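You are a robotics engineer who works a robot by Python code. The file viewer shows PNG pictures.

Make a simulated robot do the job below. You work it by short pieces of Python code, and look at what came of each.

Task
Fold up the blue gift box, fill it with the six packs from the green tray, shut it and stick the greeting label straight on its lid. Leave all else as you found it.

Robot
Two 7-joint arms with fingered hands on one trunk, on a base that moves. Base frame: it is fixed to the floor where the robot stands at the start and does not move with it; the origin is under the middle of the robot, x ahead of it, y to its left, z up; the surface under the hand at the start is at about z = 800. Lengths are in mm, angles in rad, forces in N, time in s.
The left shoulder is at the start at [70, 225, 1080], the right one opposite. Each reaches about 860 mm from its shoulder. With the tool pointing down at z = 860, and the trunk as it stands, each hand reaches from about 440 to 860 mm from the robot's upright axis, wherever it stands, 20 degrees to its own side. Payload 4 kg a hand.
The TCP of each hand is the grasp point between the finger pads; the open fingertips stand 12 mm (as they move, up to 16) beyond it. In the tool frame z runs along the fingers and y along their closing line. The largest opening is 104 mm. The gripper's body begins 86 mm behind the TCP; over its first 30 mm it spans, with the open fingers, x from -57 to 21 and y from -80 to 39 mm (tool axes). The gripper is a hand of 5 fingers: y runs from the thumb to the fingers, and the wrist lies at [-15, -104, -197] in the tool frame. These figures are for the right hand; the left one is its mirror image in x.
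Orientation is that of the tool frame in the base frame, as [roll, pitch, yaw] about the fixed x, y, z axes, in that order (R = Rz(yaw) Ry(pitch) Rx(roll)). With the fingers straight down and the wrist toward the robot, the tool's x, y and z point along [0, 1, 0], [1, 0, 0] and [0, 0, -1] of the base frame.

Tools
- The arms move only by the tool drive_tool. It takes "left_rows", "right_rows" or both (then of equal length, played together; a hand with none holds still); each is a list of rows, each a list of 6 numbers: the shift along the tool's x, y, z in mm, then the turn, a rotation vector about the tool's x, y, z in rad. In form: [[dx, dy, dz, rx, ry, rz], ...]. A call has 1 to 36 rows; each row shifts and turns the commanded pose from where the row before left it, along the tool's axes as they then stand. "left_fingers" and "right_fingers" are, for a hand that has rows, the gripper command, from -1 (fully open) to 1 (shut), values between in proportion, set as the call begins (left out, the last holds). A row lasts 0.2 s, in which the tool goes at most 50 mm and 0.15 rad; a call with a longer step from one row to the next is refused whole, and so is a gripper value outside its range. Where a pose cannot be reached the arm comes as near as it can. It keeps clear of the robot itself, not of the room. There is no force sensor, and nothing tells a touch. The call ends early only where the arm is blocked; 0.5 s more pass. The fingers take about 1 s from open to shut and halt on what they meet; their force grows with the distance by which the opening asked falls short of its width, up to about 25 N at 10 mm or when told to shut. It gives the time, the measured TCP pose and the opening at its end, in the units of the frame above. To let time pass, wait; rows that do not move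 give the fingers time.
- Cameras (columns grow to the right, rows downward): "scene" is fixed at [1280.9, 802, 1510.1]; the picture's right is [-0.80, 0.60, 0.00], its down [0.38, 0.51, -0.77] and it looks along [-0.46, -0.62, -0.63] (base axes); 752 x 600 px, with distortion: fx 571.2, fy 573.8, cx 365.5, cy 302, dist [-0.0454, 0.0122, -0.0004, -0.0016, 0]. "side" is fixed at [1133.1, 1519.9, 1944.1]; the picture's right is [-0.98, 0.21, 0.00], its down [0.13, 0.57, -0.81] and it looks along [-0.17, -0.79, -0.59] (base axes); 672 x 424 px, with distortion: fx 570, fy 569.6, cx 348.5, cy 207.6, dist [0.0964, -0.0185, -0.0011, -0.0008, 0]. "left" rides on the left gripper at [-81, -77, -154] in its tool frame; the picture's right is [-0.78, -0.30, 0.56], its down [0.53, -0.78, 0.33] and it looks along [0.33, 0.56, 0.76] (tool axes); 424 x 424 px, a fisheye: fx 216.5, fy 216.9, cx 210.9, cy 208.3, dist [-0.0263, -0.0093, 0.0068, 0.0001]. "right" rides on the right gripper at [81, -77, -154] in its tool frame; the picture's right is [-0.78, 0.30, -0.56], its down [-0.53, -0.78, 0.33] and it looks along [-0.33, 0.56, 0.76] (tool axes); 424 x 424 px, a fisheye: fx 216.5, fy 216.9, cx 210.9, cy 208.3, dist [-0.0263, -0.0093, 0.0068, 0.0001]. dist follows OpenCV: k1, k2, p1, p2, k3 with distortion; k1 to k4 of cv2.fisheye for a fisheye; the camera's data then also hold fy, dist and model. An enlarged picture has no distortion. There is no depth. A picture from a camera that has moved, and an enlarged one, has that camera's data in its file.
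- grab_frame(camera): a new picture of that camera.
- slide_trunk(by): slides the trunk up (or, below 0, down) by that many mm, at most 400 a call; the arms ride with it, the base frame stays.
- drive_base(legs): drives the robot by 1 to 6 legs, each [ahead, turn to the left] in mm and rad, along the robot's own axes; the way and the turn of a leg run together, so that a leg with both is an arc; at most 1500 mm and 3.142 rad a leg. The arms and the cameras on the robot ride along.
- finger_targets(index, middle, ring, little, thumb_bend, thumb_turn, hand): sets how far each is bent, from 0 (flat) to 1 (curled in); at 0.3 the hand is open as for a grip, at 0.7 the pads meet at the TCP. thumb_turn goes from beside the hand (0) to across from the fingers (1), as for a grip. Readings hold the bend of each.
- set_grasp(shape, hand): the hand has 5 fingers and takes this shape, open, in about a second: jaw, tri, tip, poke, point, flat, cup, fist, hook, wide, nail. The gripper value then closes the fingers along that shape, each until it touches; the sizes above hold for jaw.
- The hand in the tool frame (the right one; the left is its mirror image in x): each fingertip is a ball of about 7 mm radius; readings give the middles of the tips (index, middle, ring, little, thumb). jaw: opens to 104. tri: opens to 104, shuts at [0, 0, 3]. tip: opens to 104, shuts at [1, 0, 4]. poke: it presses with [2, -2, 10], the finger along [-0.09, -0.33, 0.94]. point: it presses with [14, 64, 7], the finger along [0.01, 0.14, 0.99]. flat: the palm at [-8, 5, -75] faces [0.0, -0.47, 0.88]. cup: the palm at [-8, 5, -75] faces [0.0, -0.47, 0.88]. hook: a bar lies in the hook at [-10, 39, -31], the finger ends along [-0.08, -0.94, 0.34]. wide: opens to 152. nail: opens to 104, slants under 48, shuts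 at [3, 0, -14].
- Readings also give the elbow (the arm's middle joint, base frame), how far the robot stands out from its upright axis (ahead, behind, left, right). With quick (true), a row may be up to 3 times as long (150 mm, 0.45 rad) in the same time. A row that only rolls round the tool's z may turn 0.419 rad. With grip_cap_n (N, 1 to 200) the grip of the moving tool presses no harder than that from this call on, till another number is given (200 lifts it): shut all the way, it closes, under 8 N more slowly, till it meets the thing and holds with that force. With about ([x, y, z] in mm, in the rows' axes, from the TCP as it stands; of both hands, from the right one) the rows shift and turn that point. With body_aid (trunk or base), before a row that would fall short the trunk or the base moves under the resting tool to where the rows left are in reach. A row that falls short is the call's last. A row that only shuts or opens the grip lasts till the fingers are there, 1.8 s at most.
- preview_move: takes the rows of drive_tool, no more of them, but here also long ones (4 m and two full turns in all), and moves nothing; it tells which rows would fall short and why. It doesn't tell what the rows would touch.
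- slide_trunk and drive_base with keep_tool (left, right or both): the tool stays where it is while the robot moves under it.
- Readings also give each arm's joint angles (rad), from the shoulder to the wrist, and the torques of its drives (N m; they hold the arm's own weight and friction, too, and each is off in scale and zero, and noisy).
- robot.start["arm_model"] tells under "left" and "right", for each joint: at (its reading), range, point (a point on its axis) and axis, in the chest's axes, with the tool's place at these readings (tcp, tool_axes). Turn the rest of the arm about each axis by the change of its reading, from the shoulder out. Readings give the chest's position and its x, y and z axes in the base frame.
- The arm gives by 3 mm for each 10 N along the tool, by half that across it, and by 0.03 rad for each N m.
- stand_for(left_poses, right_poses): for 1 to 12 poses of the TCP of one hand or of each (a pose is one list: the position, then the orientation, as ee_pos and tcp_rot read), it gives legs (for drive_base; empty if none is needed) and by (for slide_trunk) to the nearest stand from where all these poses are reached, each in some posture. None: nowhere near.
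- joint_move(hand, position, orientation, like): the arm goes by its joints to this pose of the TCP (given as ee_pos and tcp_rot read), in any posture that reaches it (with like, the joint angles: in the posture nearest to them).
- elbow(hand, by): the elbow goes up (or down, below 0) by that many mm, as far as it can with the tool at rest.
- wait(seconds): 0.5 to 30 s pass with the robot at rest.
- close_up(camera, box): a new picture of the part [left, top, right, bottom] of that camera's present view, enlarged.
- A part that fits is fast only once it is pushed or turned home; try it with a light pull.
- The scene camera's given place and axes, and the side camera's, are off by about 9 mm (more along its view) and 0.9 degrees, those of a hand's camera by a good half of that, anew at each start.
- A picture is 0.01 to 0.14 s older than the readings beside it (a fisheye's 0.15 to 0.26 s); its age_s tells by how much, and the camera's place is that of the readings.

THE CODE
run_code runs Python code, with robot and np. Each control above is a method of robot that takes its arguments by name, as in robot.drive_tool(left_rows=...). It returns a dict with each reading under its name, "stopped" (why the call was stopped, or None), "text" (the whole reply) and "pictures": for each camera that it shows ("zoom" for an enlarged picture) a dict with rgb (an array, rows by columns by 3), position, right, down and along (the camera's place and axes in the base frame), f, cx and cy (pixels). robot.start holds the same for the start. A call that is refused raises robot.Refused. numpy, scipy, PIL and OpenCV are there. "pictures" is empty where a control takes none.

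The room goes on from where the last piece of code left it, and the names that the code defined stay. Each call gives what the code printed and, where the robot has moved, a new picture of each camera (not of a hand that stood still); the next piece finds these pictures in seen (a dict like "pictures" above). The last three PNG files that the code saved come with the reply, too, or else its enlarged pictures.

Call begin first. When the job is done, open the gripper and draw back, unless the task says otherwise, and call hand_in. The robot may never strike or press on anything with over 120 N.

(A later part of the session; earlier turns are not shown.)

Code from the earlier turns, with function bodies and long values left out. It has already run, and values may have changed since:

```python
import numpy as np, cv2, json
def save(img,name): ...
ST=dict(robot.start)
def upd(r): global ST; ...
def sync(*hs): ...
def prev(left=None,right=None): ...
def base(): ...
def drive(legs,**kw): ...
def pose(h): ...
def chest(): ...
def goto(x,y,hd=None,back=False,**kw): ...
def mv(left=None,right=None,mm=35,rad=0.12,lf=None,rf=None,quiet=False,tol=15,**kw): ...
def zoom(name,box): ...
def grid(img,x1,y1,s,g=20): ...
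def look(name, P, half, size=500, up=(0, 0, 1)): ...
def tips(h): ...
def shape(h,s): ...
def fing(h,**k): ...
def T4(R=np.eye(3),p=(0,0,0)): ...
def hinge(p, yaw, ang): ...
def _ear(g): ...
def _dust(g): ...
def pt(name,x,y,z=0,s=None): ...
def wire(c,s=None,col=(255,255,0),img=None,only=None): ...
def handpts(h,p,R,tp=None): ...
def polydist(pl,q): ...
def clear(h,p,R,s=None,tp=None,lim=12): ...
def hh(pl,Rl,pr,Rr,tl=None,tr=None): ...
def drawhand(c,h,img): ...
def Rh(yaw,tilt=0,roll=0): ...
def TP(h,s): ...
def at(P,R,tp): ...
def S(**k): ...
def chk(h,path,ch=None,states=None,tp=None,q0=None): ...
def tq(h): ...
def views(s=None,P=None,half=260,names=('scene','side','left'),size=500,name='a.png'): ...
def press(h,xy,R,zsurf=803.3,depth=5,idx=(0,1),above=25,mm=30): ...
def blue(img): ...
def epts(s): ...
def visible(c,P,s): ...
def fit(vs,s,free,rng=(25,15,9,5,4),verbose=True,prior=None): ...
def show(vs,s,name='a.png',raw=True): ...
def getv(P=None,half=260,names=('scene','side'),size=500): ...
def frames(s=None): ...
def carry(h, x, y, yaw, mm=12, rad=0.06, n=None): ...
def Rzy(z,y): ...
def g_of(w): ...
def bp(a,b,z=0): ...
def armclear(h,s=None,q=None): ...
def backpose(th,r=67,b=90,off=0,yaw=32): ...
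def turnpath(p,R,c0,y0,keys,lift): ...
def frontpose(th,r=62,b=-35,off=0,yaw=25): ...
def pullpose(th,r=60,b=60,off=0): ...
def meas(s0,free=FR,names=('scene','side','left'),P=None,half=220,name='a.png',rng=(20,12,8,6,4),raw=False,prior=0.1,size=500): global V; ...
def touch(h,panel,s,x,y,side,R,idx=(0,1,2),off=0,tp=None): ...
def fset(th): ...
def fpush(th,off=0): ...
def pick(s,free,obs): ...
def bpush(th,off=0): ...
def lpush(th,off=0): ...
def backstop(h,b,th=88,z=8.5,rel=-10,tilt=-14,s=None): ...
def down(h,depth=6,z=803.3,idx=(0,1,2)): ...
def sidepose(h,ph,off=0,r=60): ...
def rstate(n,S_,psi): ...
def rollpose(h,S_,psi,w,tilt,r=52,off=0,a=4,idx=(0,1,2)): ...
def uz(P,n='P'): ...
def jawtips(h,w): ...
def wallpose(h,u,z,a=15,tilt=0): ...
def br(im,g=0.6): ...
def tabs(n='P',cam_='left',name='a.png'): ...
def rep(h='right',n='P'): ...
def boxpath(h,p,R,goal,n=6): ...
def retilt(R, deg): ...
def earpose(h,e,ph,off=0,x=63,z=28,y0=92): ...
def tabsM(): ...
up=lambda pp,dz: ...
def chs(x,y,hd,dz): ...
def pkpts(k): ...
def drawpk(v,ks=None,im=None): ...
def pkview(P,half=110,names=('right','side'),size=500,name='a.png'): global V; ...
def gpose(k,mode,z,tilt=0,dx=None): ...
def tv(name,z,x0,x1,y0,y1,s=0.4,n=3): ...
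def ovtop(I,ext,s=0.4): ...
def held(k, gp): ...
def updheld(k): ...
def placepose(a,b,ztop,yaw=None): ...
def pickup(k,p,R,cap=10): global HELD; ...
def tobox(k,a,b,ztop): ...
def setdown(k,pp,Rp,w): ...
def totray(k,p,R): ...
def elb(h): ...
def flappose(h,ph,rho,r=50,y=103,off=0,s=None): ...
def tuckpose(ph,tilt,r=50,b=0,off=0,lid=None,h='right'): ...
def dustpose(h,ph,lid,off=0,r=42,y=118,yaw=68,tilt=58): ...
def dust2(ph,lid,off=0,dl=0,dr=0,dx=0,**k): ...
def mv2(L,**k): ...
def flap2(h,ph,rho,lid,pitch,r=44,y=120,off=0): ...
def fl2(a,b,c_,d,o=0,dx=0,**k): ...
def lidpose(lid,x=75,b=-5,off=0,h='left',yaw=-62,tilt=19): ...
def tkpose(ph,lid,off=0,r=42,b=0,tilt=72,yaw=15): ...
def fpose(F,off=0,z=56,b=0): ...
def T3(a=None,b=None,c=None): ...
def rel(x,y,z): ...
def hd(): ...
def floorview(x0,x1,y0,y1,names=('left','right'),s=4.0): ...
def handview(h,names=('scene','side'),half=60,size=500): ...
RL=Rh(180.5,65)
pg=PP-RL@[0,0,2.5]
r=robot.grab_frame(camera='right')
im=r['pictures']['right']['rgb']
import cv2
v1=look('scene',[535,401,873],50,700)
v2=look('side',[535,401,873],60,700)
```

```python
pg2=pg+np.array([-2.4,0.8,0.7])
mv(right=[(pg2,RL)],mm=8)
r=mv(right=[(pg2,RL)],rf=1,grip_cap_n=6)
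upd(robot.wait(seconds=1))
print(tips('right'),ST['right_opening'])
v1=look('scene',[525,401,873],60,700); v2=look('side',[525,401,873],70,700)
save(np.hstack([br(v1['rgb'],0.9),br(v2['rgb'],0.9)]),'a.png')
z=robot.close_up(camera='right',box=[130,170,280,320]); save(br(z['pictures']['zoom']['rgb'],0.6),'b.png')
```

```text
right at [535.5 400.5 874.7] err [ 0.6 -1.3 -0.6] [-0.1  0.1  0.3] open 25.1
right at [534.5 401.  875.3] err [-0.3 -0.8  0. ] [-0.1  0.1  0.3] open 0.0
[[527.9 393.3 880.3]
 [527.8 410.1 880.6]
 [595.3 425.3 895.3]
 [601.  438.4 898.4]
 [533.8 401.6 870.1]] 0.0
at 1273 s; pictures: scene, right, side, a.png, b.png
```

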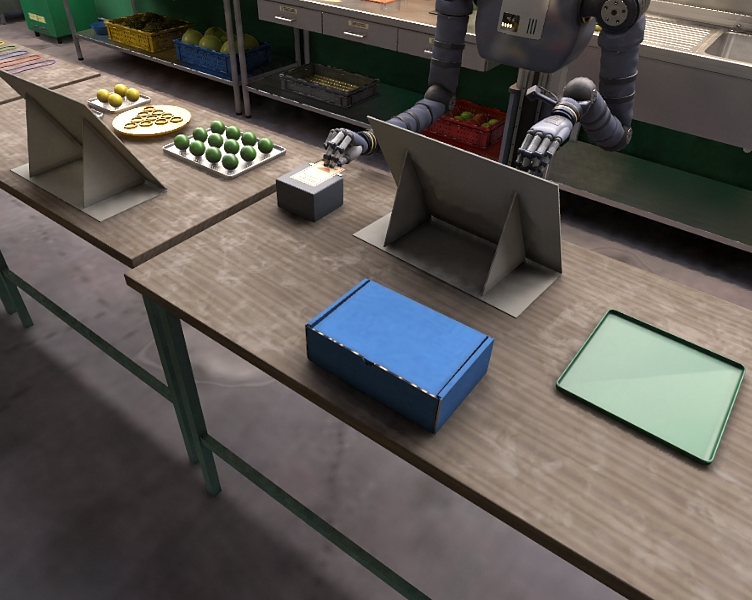

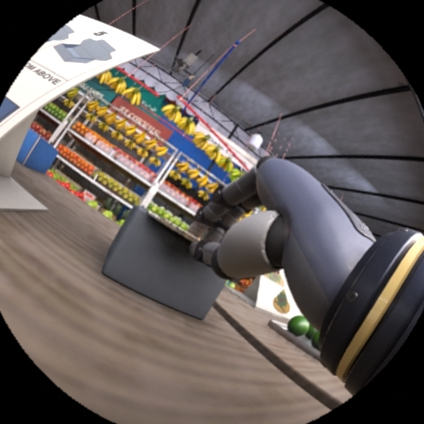

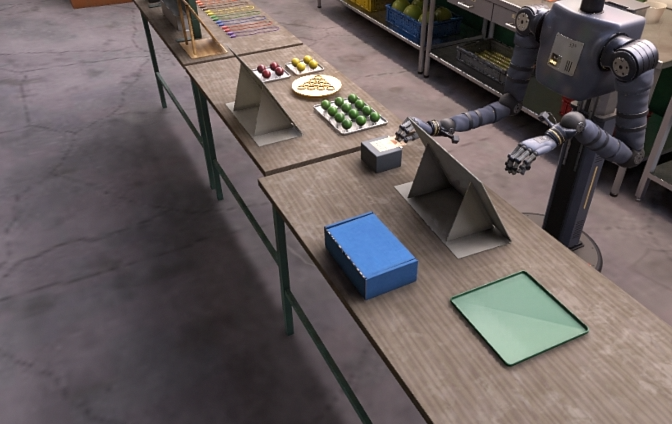

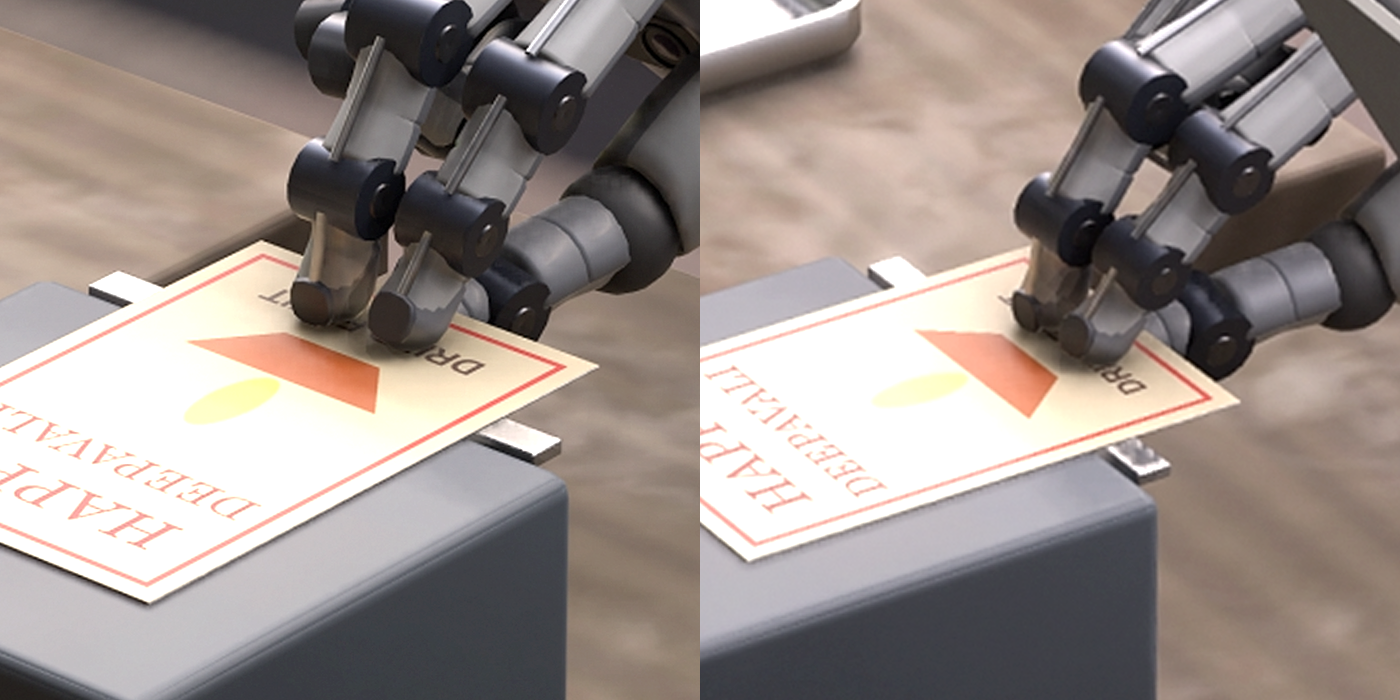

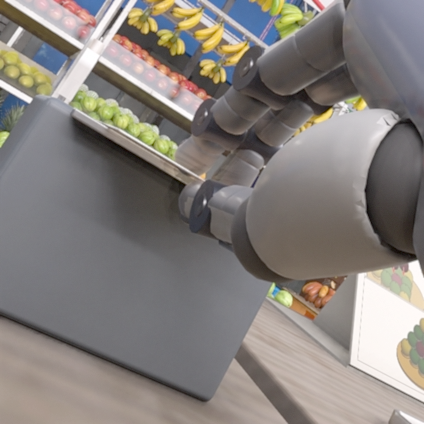

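```python
mv(right=[(pg2+[4,0,5],RL)],mm=2)
mv(right=[(pg2+[10,0,12],RL)],mm=3)
print(tips('right'),ST['right_opening'])
v1=look('scene',[490,401,873],90,700); v2=look('side',[490,401,873],100,700)
save(np.hstack([br(v1['rgb'],0.9),br(v2['rgb'],0.9)]),'a.png')
z=robot.close_up(camera='right',box=[110,150,280,320]); save(br(z['pictures']['zoom']['rgb'],0.6),'b.png')
```

```text
right at [539.9 400.4 879.6] err [ 1.  -1.4 -0.7] [-0.1  0.   0.3] open 0.0
right at [544.4 399.8 886.9] err [-0.5 -2.  -0.4] [-0.1  0.   0.3] open 0.0
[[537.8 392.1 891.8]
 [537.5 409.1 891.1]
 [605.8 425.  910.1]
 [609.3 437.5 912.6]
 [543.9 401.5 881.2]] 0.0
at 1275 s; pictures: scene, right, side, a.png, b.png
```

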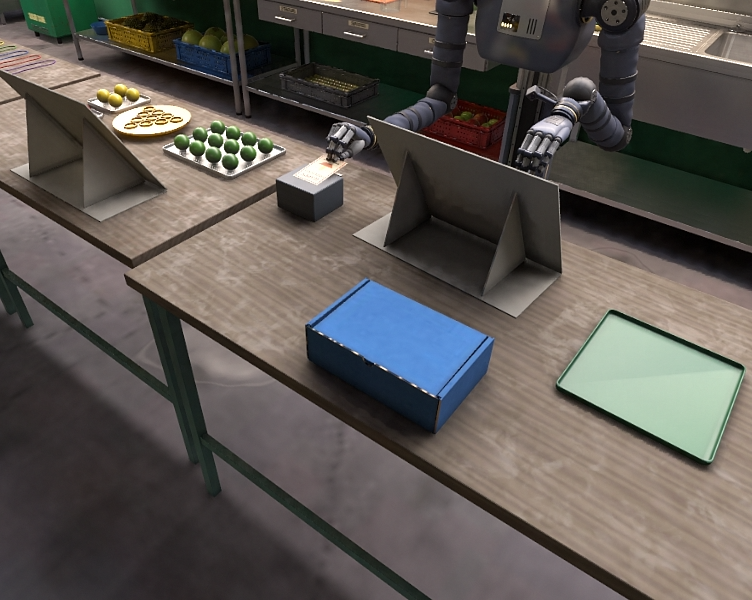

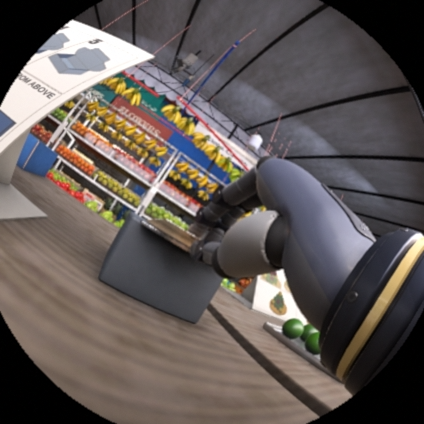

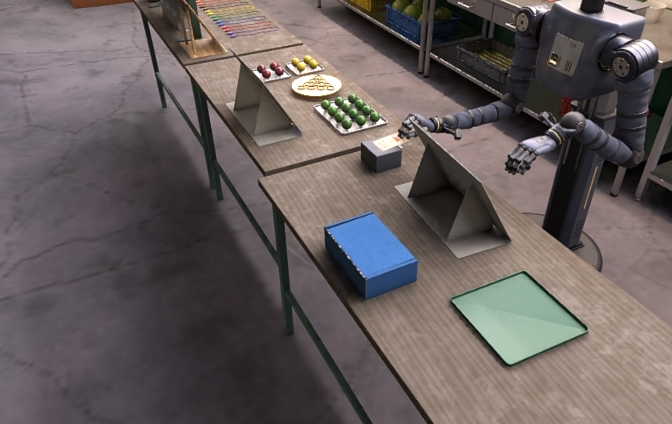

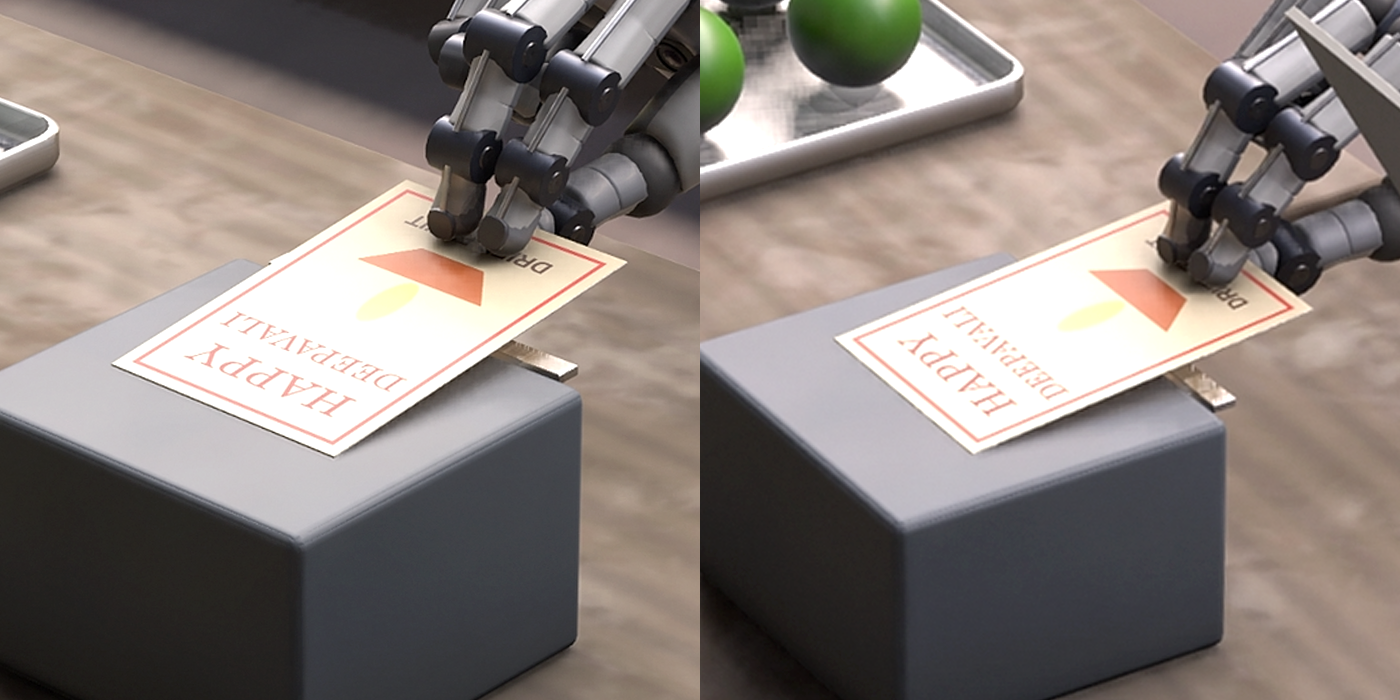

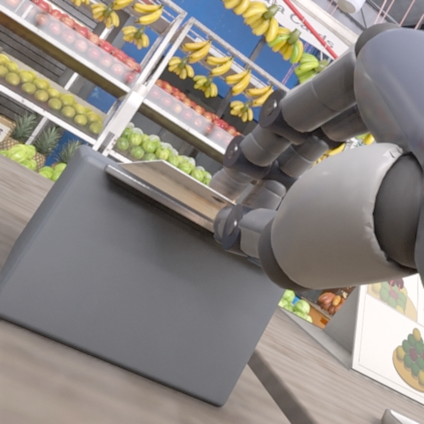

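```python
mv(right=[(pg2+[14,0,45],RL)],mm=4)
print(tips('right'),ST['right_opening'])
v1=look('scene',[495,401,893],90,700); v2=look('side',[495,401,893],100,700)
save(np.hstack([br(v1['rgb'],0.9),br(v2['rgb'],0.9)]),'a.png')
z=robot.close_up(camera='right',box=[100,140,280,320]); save(br(z['pictures']['zoom']['rgb'],0.6),'b.png')
```

```text
right at [549.6 400.  919.6] err [ 0.7 -1.8 -0.7] [-0.1 -0.1  0.3] open 0.0
[[543.  392.2 924.5]
 [542.7 409.2 923.8]
 [611.  425.2 942.9]
 [614.5 437.6 945.4]
 [549.2 401.7 913.9]] 0.0
at 1277 s; pictures: scene, right, side, a.png, b.png
```

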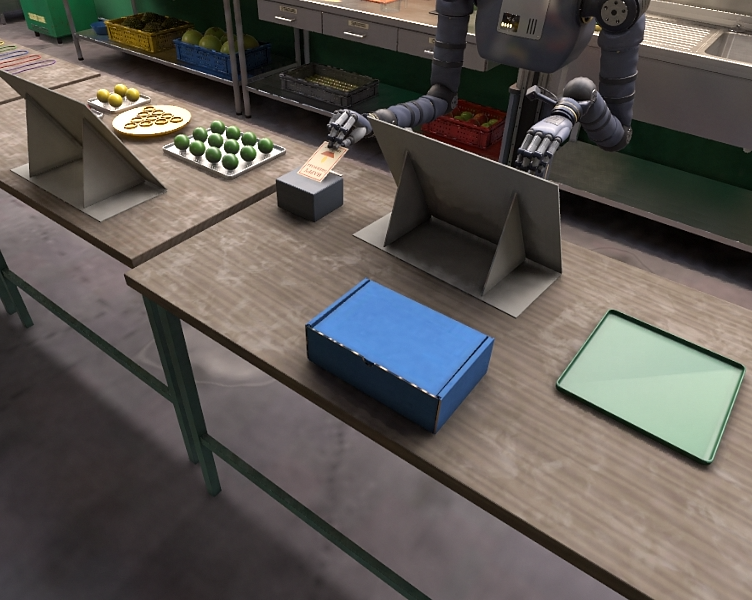

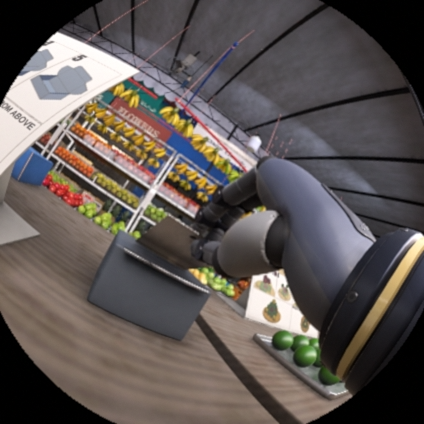

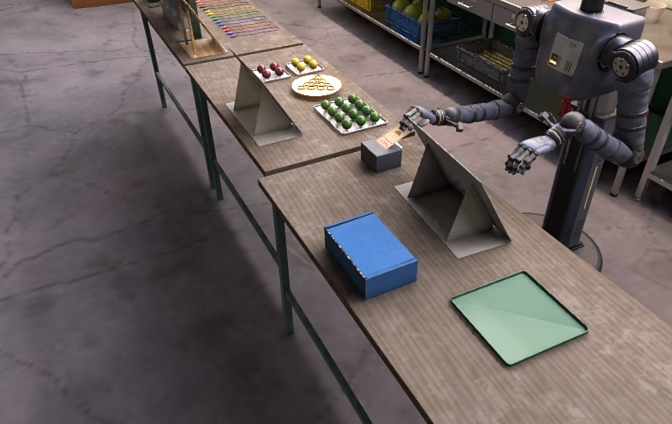

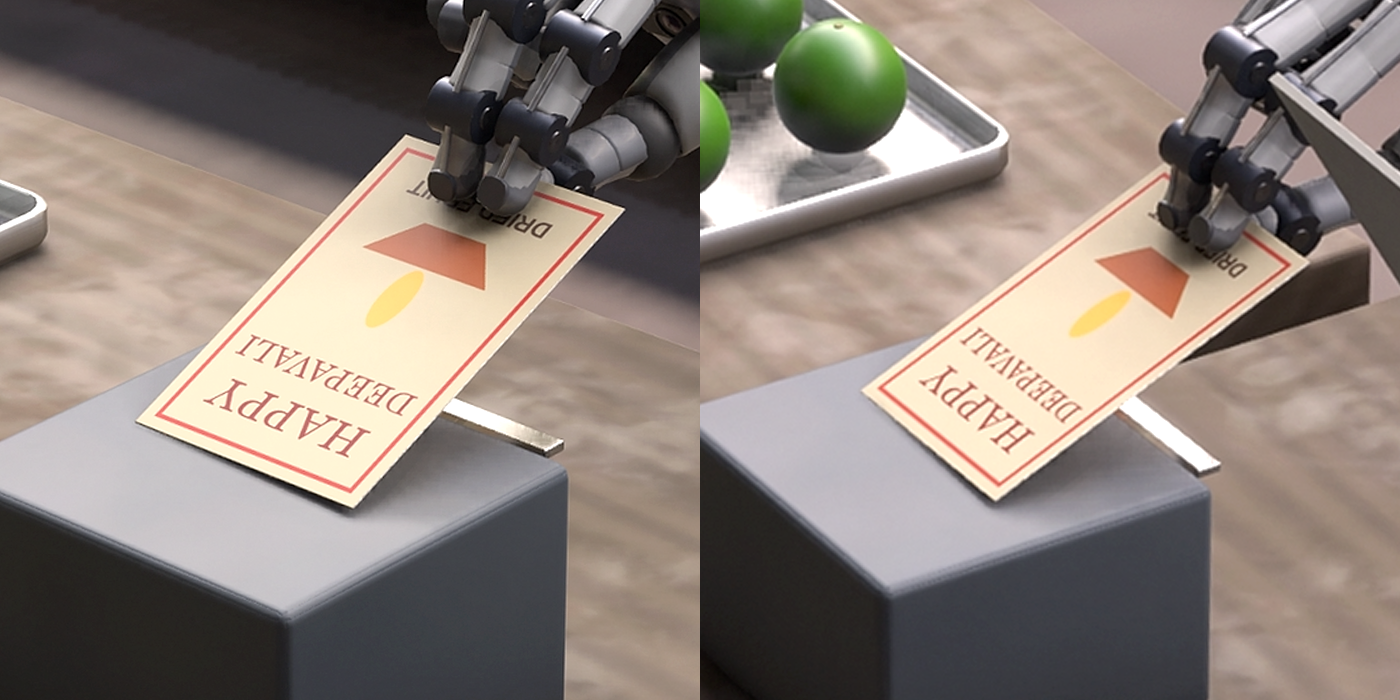

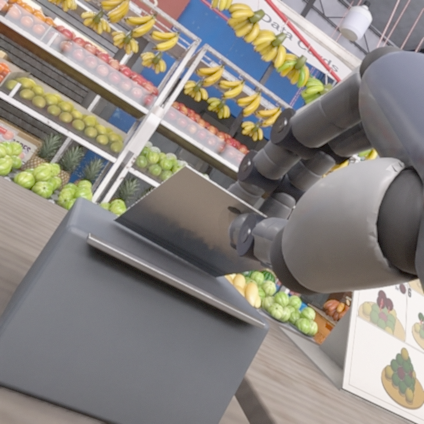

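```python
mv(right=[(pg2+[14,0,62],RL)],mm=4)
va=look('scene',[500,401,910],80,700)
upd(robot.wait(seconds=8))
print(tips('right'),ST['right_opening'])
vb=look('scene',[500,401,910],80,700); v2=look('side',[500,401,910],90,700)
save(np.hstack([br(va['rgb'],0.9),br(vb['rgb'],0.9),br(v2['rgb'],0.9)]),'a.png')
```

```text
right at [548.  401.8 935.1] err [-0.9 -0.  -2.2] [-0.1 -0.1  0.3] open 0.0
[[541.4 392.1 939.2]
 [541.1 410.9 939.1]
 [609.4 426.9 958.2]
 [612.9 439.3 960.7]
 [547.5 403.4 929.2]] 0.0
at 1287 s; pictures: scene, right, side
```

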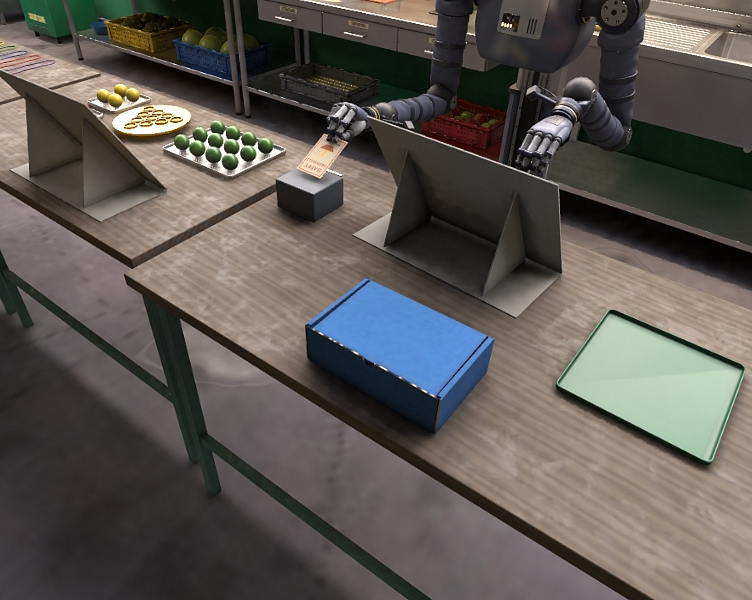

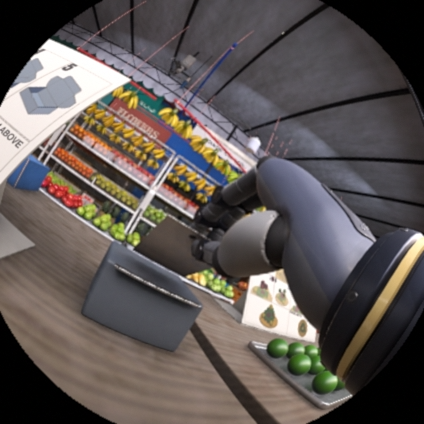

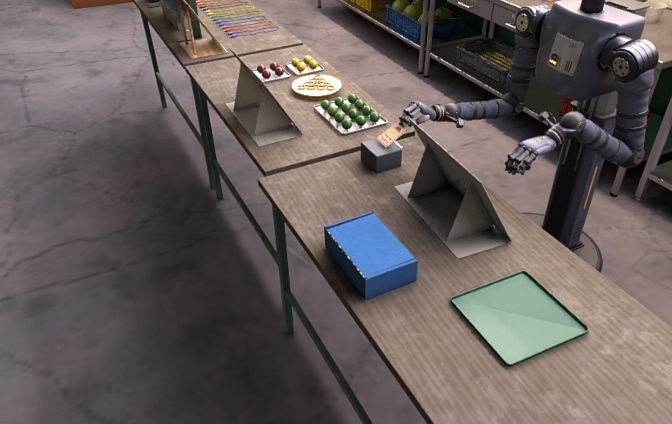

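```python
save(np.hstack([br(va['rgb'],0.9),br(vb['rgb'],0.9)]),'c.png')
save(br(v2['rgb'],0.9),'d.png')
```

```text
at 1287 s; pictures: c.png, d.png
```

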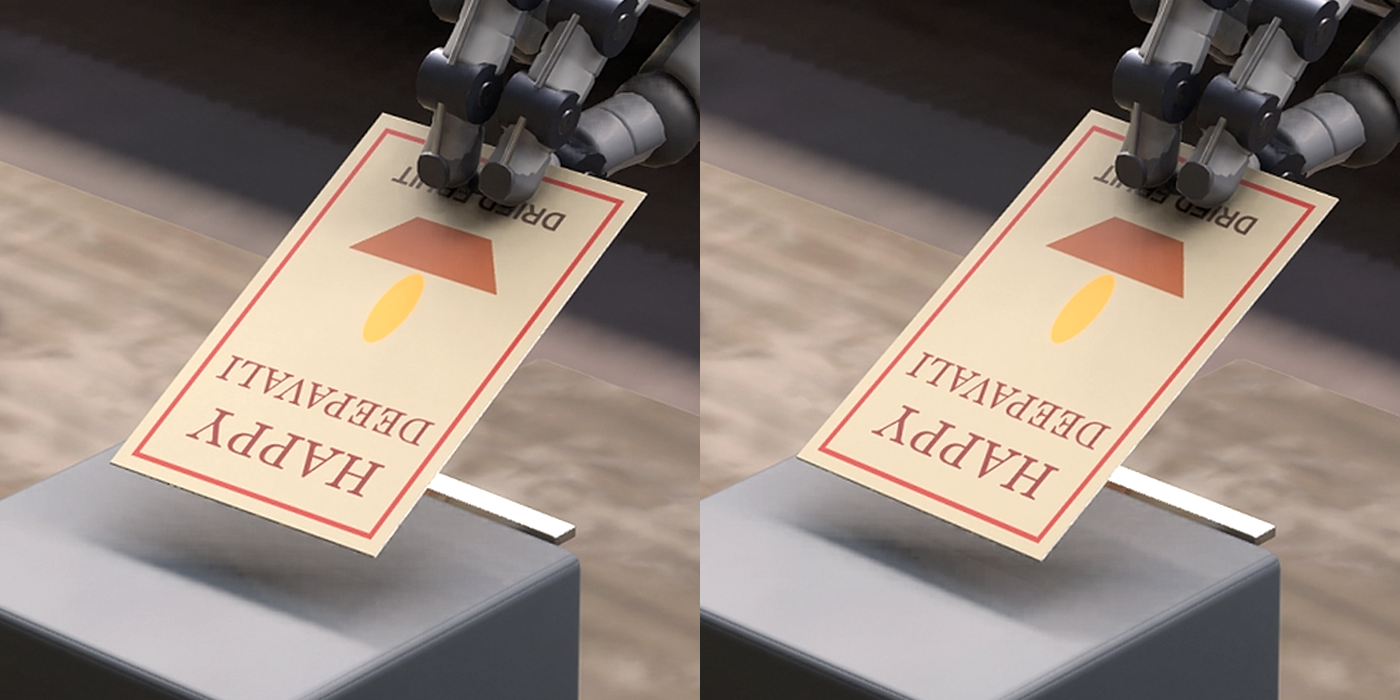

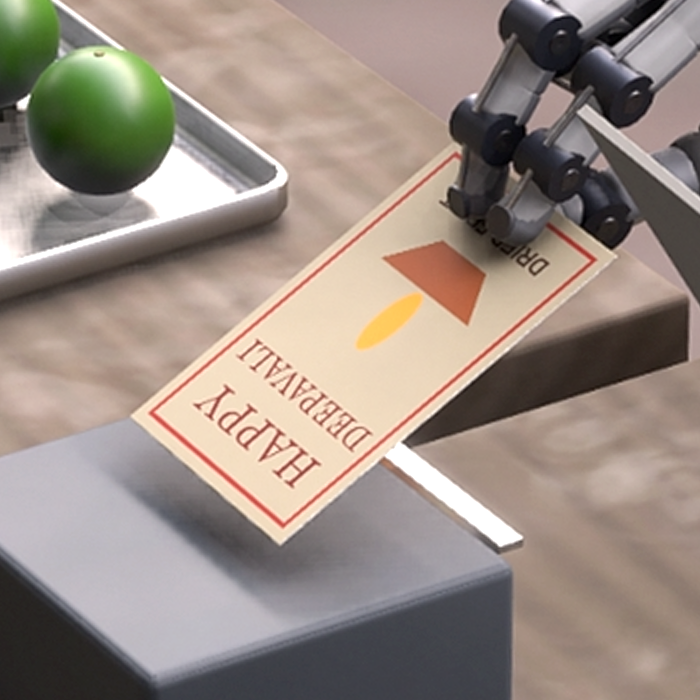

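```python
def ft(h='right'): return np.round(np.array(ST[h+'_fingertips'])[[0,1,4]],1).tolist()
print(ft(), ST.get('right_bends'), [k for k in ST if 'right' in k])
ims=[vb['rgb']]
for i in range(2):
    upd(robot.wait(seconds=10)); print(ft(),pose('right')[0])
    ims.append(look('scene',[500,401,910],80,700)['rgb'])
g=[cv2.cvtColor(i,cv2.COLOR_RGB2GRAY) for i in ims]
save(np.hstack([np.dstack(g),ims[-1]]),'a.png')
```

```text
[[9.5, 6.7, 4.3], [-9.3, 6.7, 4.3], [-1.7, -5.0, 2.8]] None ['right_ee_pos', 'right_tcp_rot', 'right_opening', 'right_shape', 'right_bend', 'right_fingertips', 'right_joint angles', 'right_joint torques', 'right_elbow', "right joints allow a turn about the tool's z of", 'right hand out of reach, approached as far as the arm can']
[[9.4, 7.3, 2.1], [-9.3, 6.7, 4.3], [-1.7, -5.0, 2.8]] [548.  401.7 934.9]
[[8.7, 6.3, 2.9], [-9.3, 6.7, 4.3], [-1.7, -5.0, 2.8]] [548.  401.7 934.9]
at 1307 s; pictures: scene, side, a.png
```

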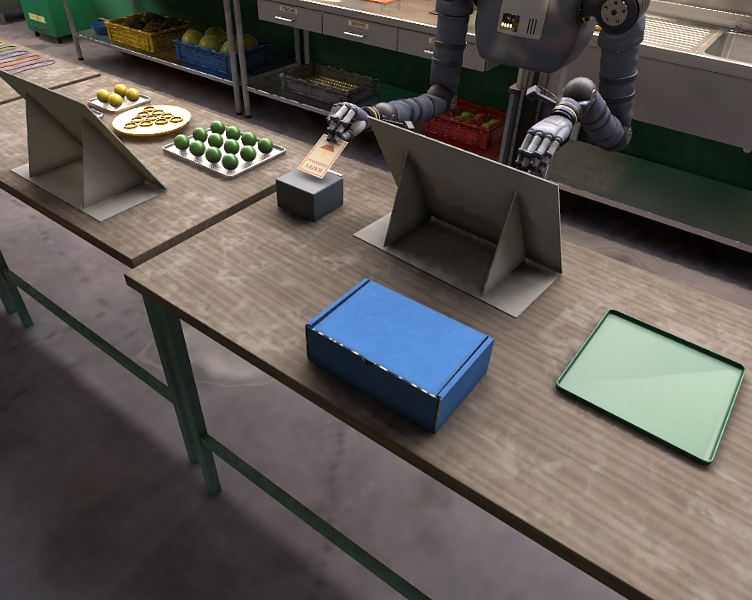

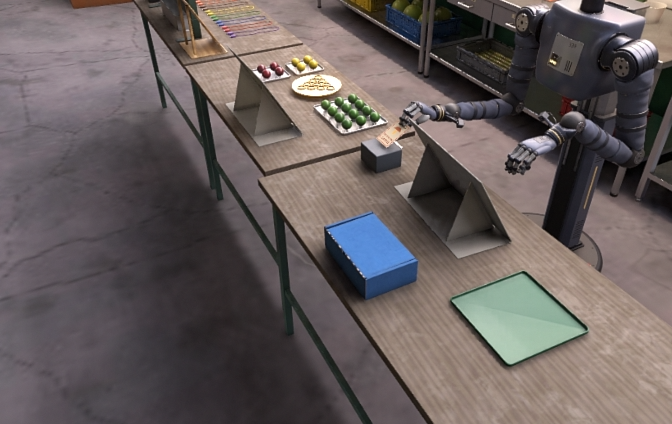

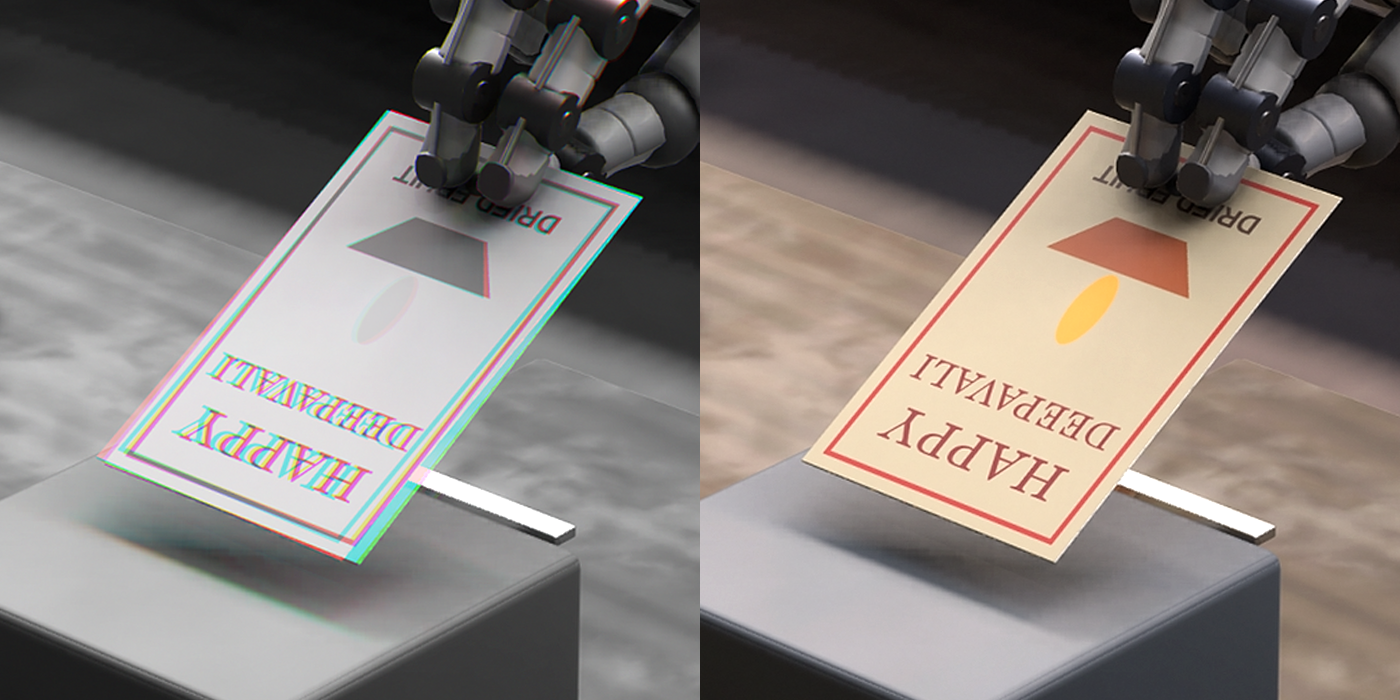

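```python
mv(right=[(pg2+[30,0,120],RL)],mm=12)
print(base(),hd(),chest())
```

```text
right at [566.  401.1 994.2] err [ 1.1 -0.7 -1.1] [-0.1 -0.2  0.3] open 0.0
(np.float64(1173.5415006851044), np.float64(199.12223926460982), np.float64(-3.1322197607077262)) -179.46297279602936 (array([1173.5,  199.1, 1218.8]), array([[-1.,  0., -0.],
       [-0., -1., -0.],
       [-0.,  0.,  1.]]))
at 1308 s; pictures: scene, right, side
```

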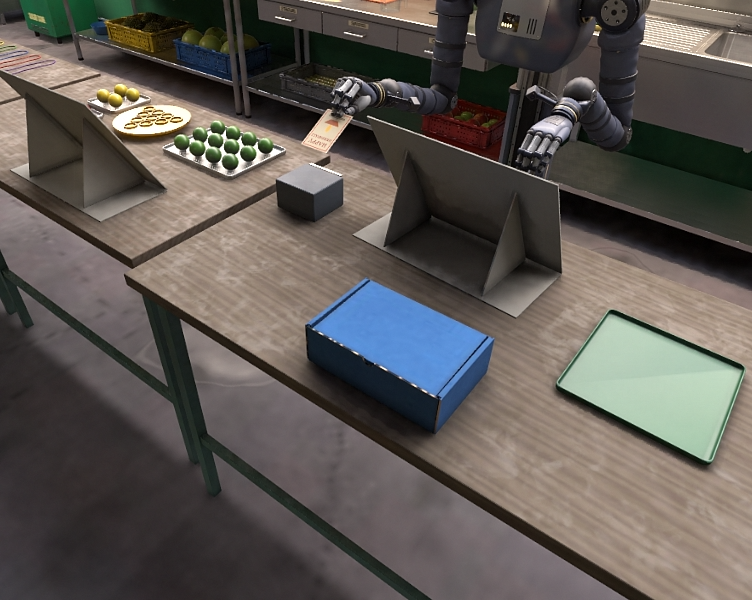

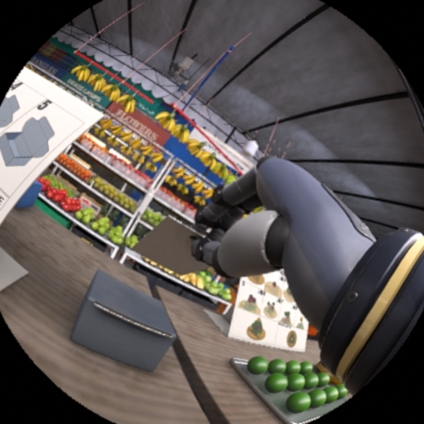

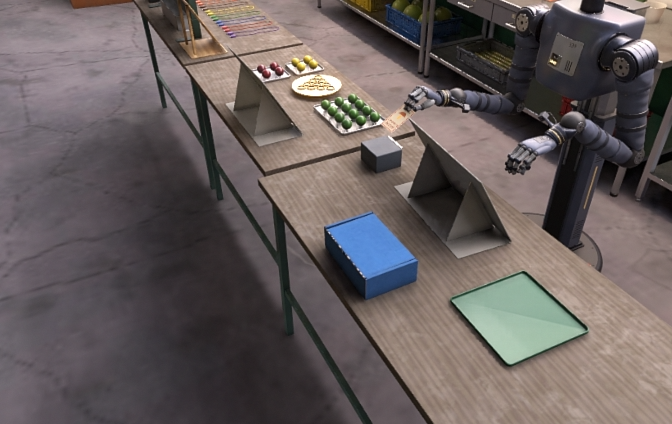

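```python
r=robot.grab_frame(camera='left'); save(r['pictures']['left']['rgb'],'a.png')
v=look('left',[470,30,930],260,1000); save(br(v['rgb'],0.9),'b.png')
v=look('right',[470,130,930],160,800); save(br(v['rgb'],0.9),'c.png')
```

```text
at 1308 s; pictures: a.png, b.png, c.png
```

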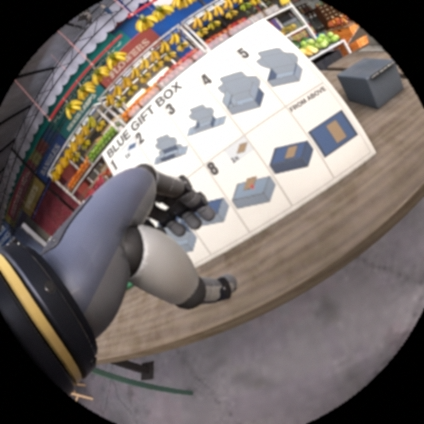

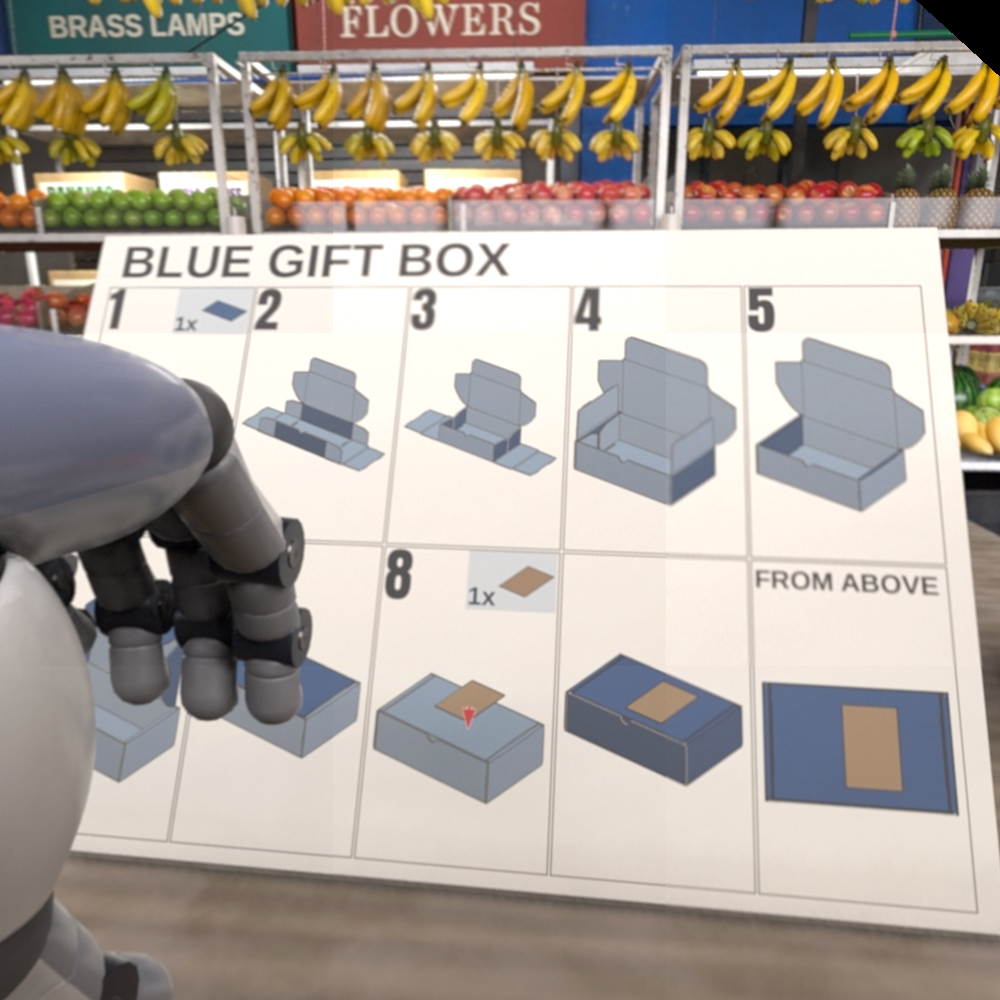

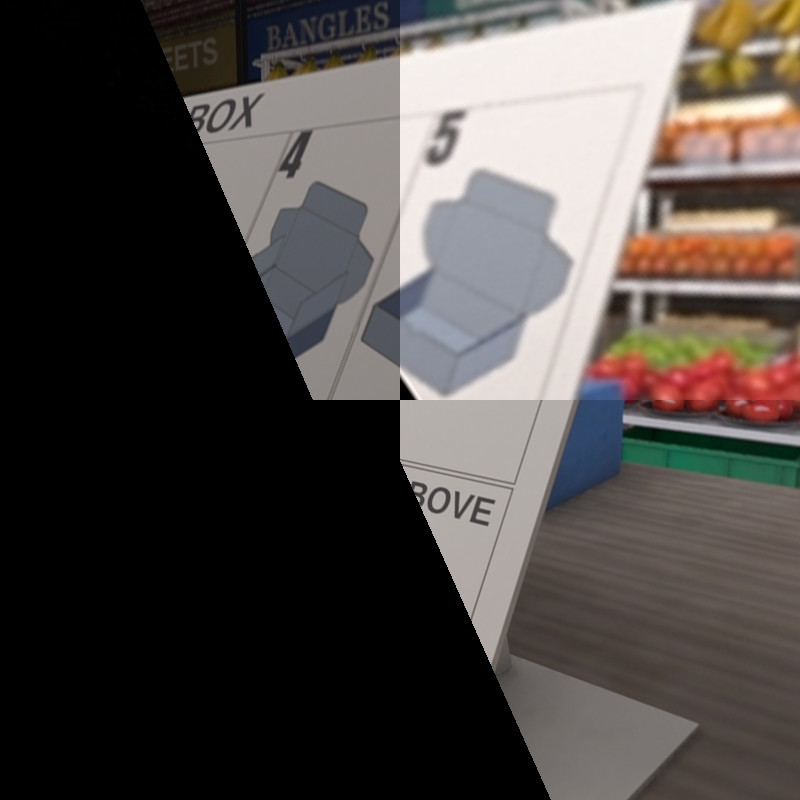

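```python
drive([[-140,0]])
print(ST['right_joint angles'], ST['left_joint angles'], pose('right')[0], pose('left')[0])
pc=rel(470,-215,975); Rc=Rh(hd()+3,35)
prev(right=[(pc,Rc)])
chk('right',[(pc,Rc)],q0=np.array(ST['right_joint angles']))
```

```text
base [1311.  199.] -179.4 odo [-252.9, -270.8, 0.268] out [623.0, 270.0, 336.0, 308.0]
[-0.01, 0.005, -0.007, 1.946, -0.03, -0.15, 0.035] [-0.202, 0.169, -0.019, 2.417, 0.084, -1.121, 0.108] [703.7 402.3 992.5] [852.6 -20.5 928. ]
every row is in reach
right fingertips at the last pose, as now bent (base frame): [[264.0, -344.0, 978.0], [270.0, -360.0, 977.0], [228.0, -391.0, 1027.0], [230.0, -403.0, 1030.0], [258.0, -355.0, 971.0]]
0 p [839. 409. 975.] q [-0.05, 0.83, -0.39, 2.46, -0.19, -1.04, 0.96] e 3 0 elb [1230.  662.  990.] {}
at 1310 s; pictures: scene, right, left, side
```

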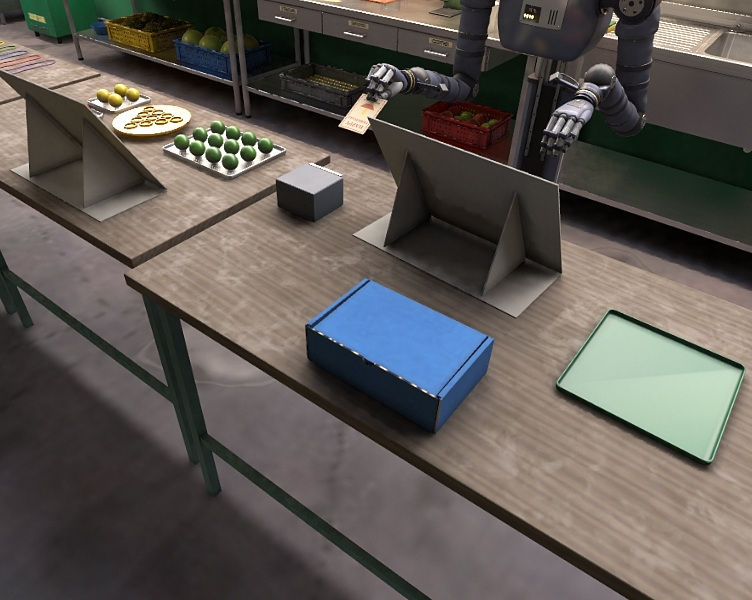

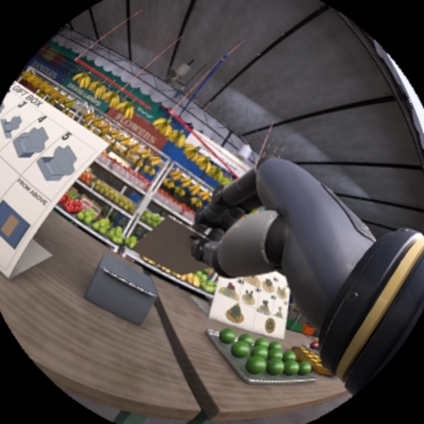

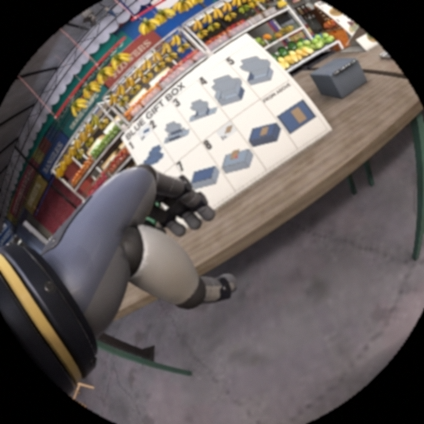

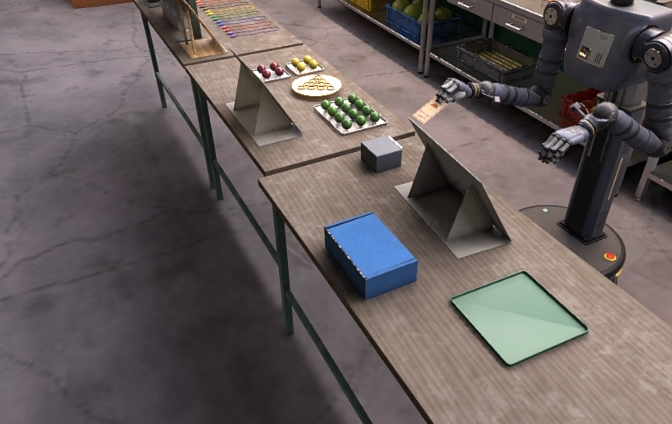

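```python
pc=rel(480,-215,935); Rc=Rh(hd()+3,33)
chk('right',[(pc,Rc)],q0=np.array(ST['right_joint angles']))
mv(right=[(pc,Rc)],mm=15,rad=0.05)
print(ST['right_joint angles'],ST['stands out'],ft())
```

```text
0 p [829. 408. 935.] q [-0.2, 0.46, -0.17, 2.37, -0.08, -0.91, 0.51] e 0 0 elb [1277.  567.  924.] {}
right at [829.7 408.4 936.1] err [ 1.1 -0.   1.1] [-0.2  0.1  0. ] open 0.0
[-0.229, 0.229, -0.052, 2.368, 0.031, -0.901, 0.199] [509.0, 270.0, 336.0, 358.0] [[8.7, 6.3, 2.9], [-9.3, 6.7, 4.3], [-1.7, -5.0, 2.8]]
at 1313 s; pictures: scene, right, side
```

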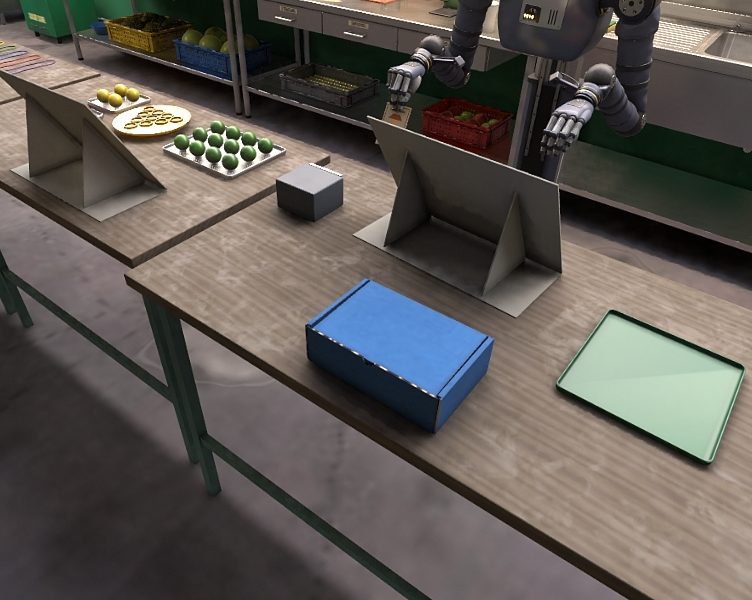

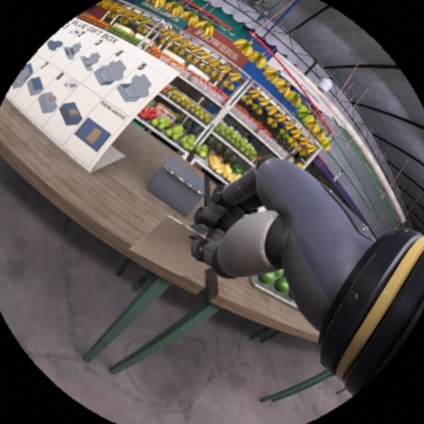

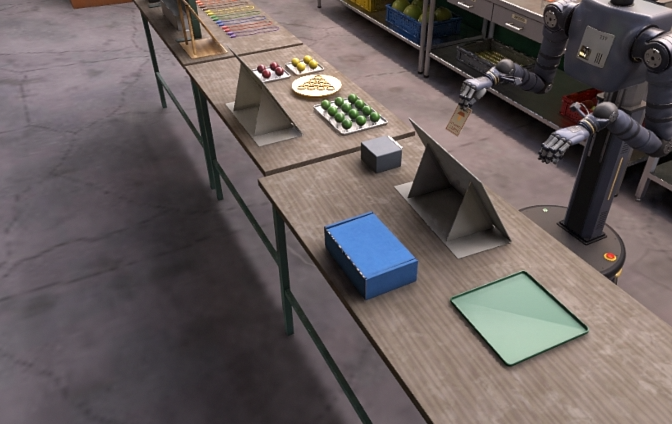

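```python
goto(1220,-1720)
print(ft())
z=robot.close_up(camera='right',box=[100,170,260,330]); save(br(z['pictures']['zoom']['rgb'],0.6),'b.png')
```

```text
base [ 1155. -1724.] -94.8 odo [-583.1, 1625.4, 1.744] out [510.0, 270.0, 336.0, 357.0]
[[8.1, 6.2, 2.9], [-9.3, 6.7, 4.3], [-1.7, -5.0, 2.8]]
at 1326 s; pictures: scene, right, left, side, b.png
```

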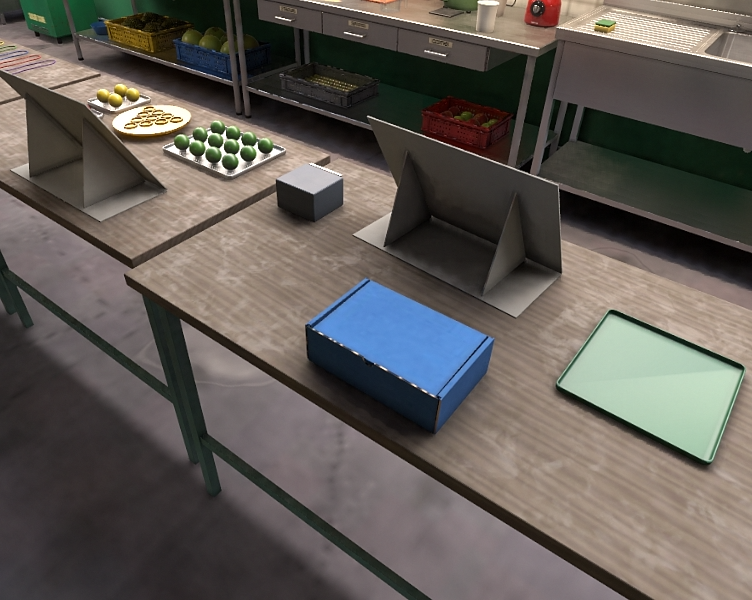

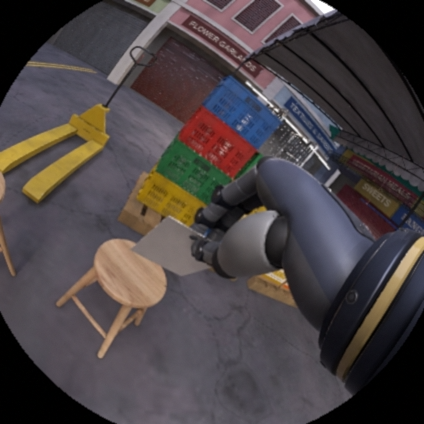

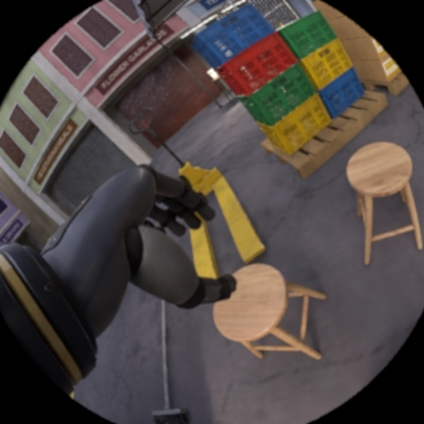

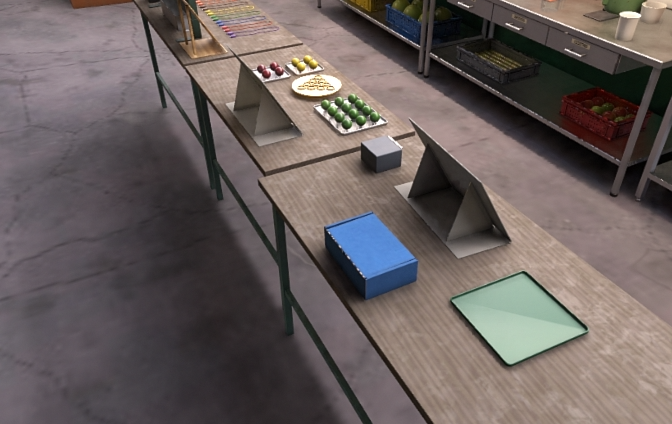

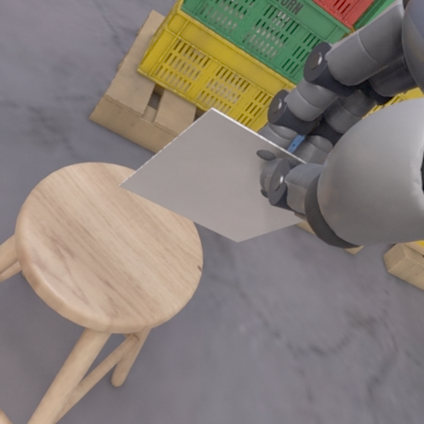

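```python
goto(-94,-2100)
print(ft())
z=robot.close_up(camera='right',box=[100,170,260,330]); save(br(z['pictures']['zoom']['rgb'],0.6),'b.png')
```

```text
base [  -94. -2071.] -164.6 odo [531.5, 2278.9, 0.528] out [509.0, 270.0, 336.0, 357.0]
[[8.3, 5.9, 3.4], [-9.3, 6.7, 4.3], [-1.1, -5.3, 2.2]]
at 1336 s; pictures: scene, right, left, side, b.png
```

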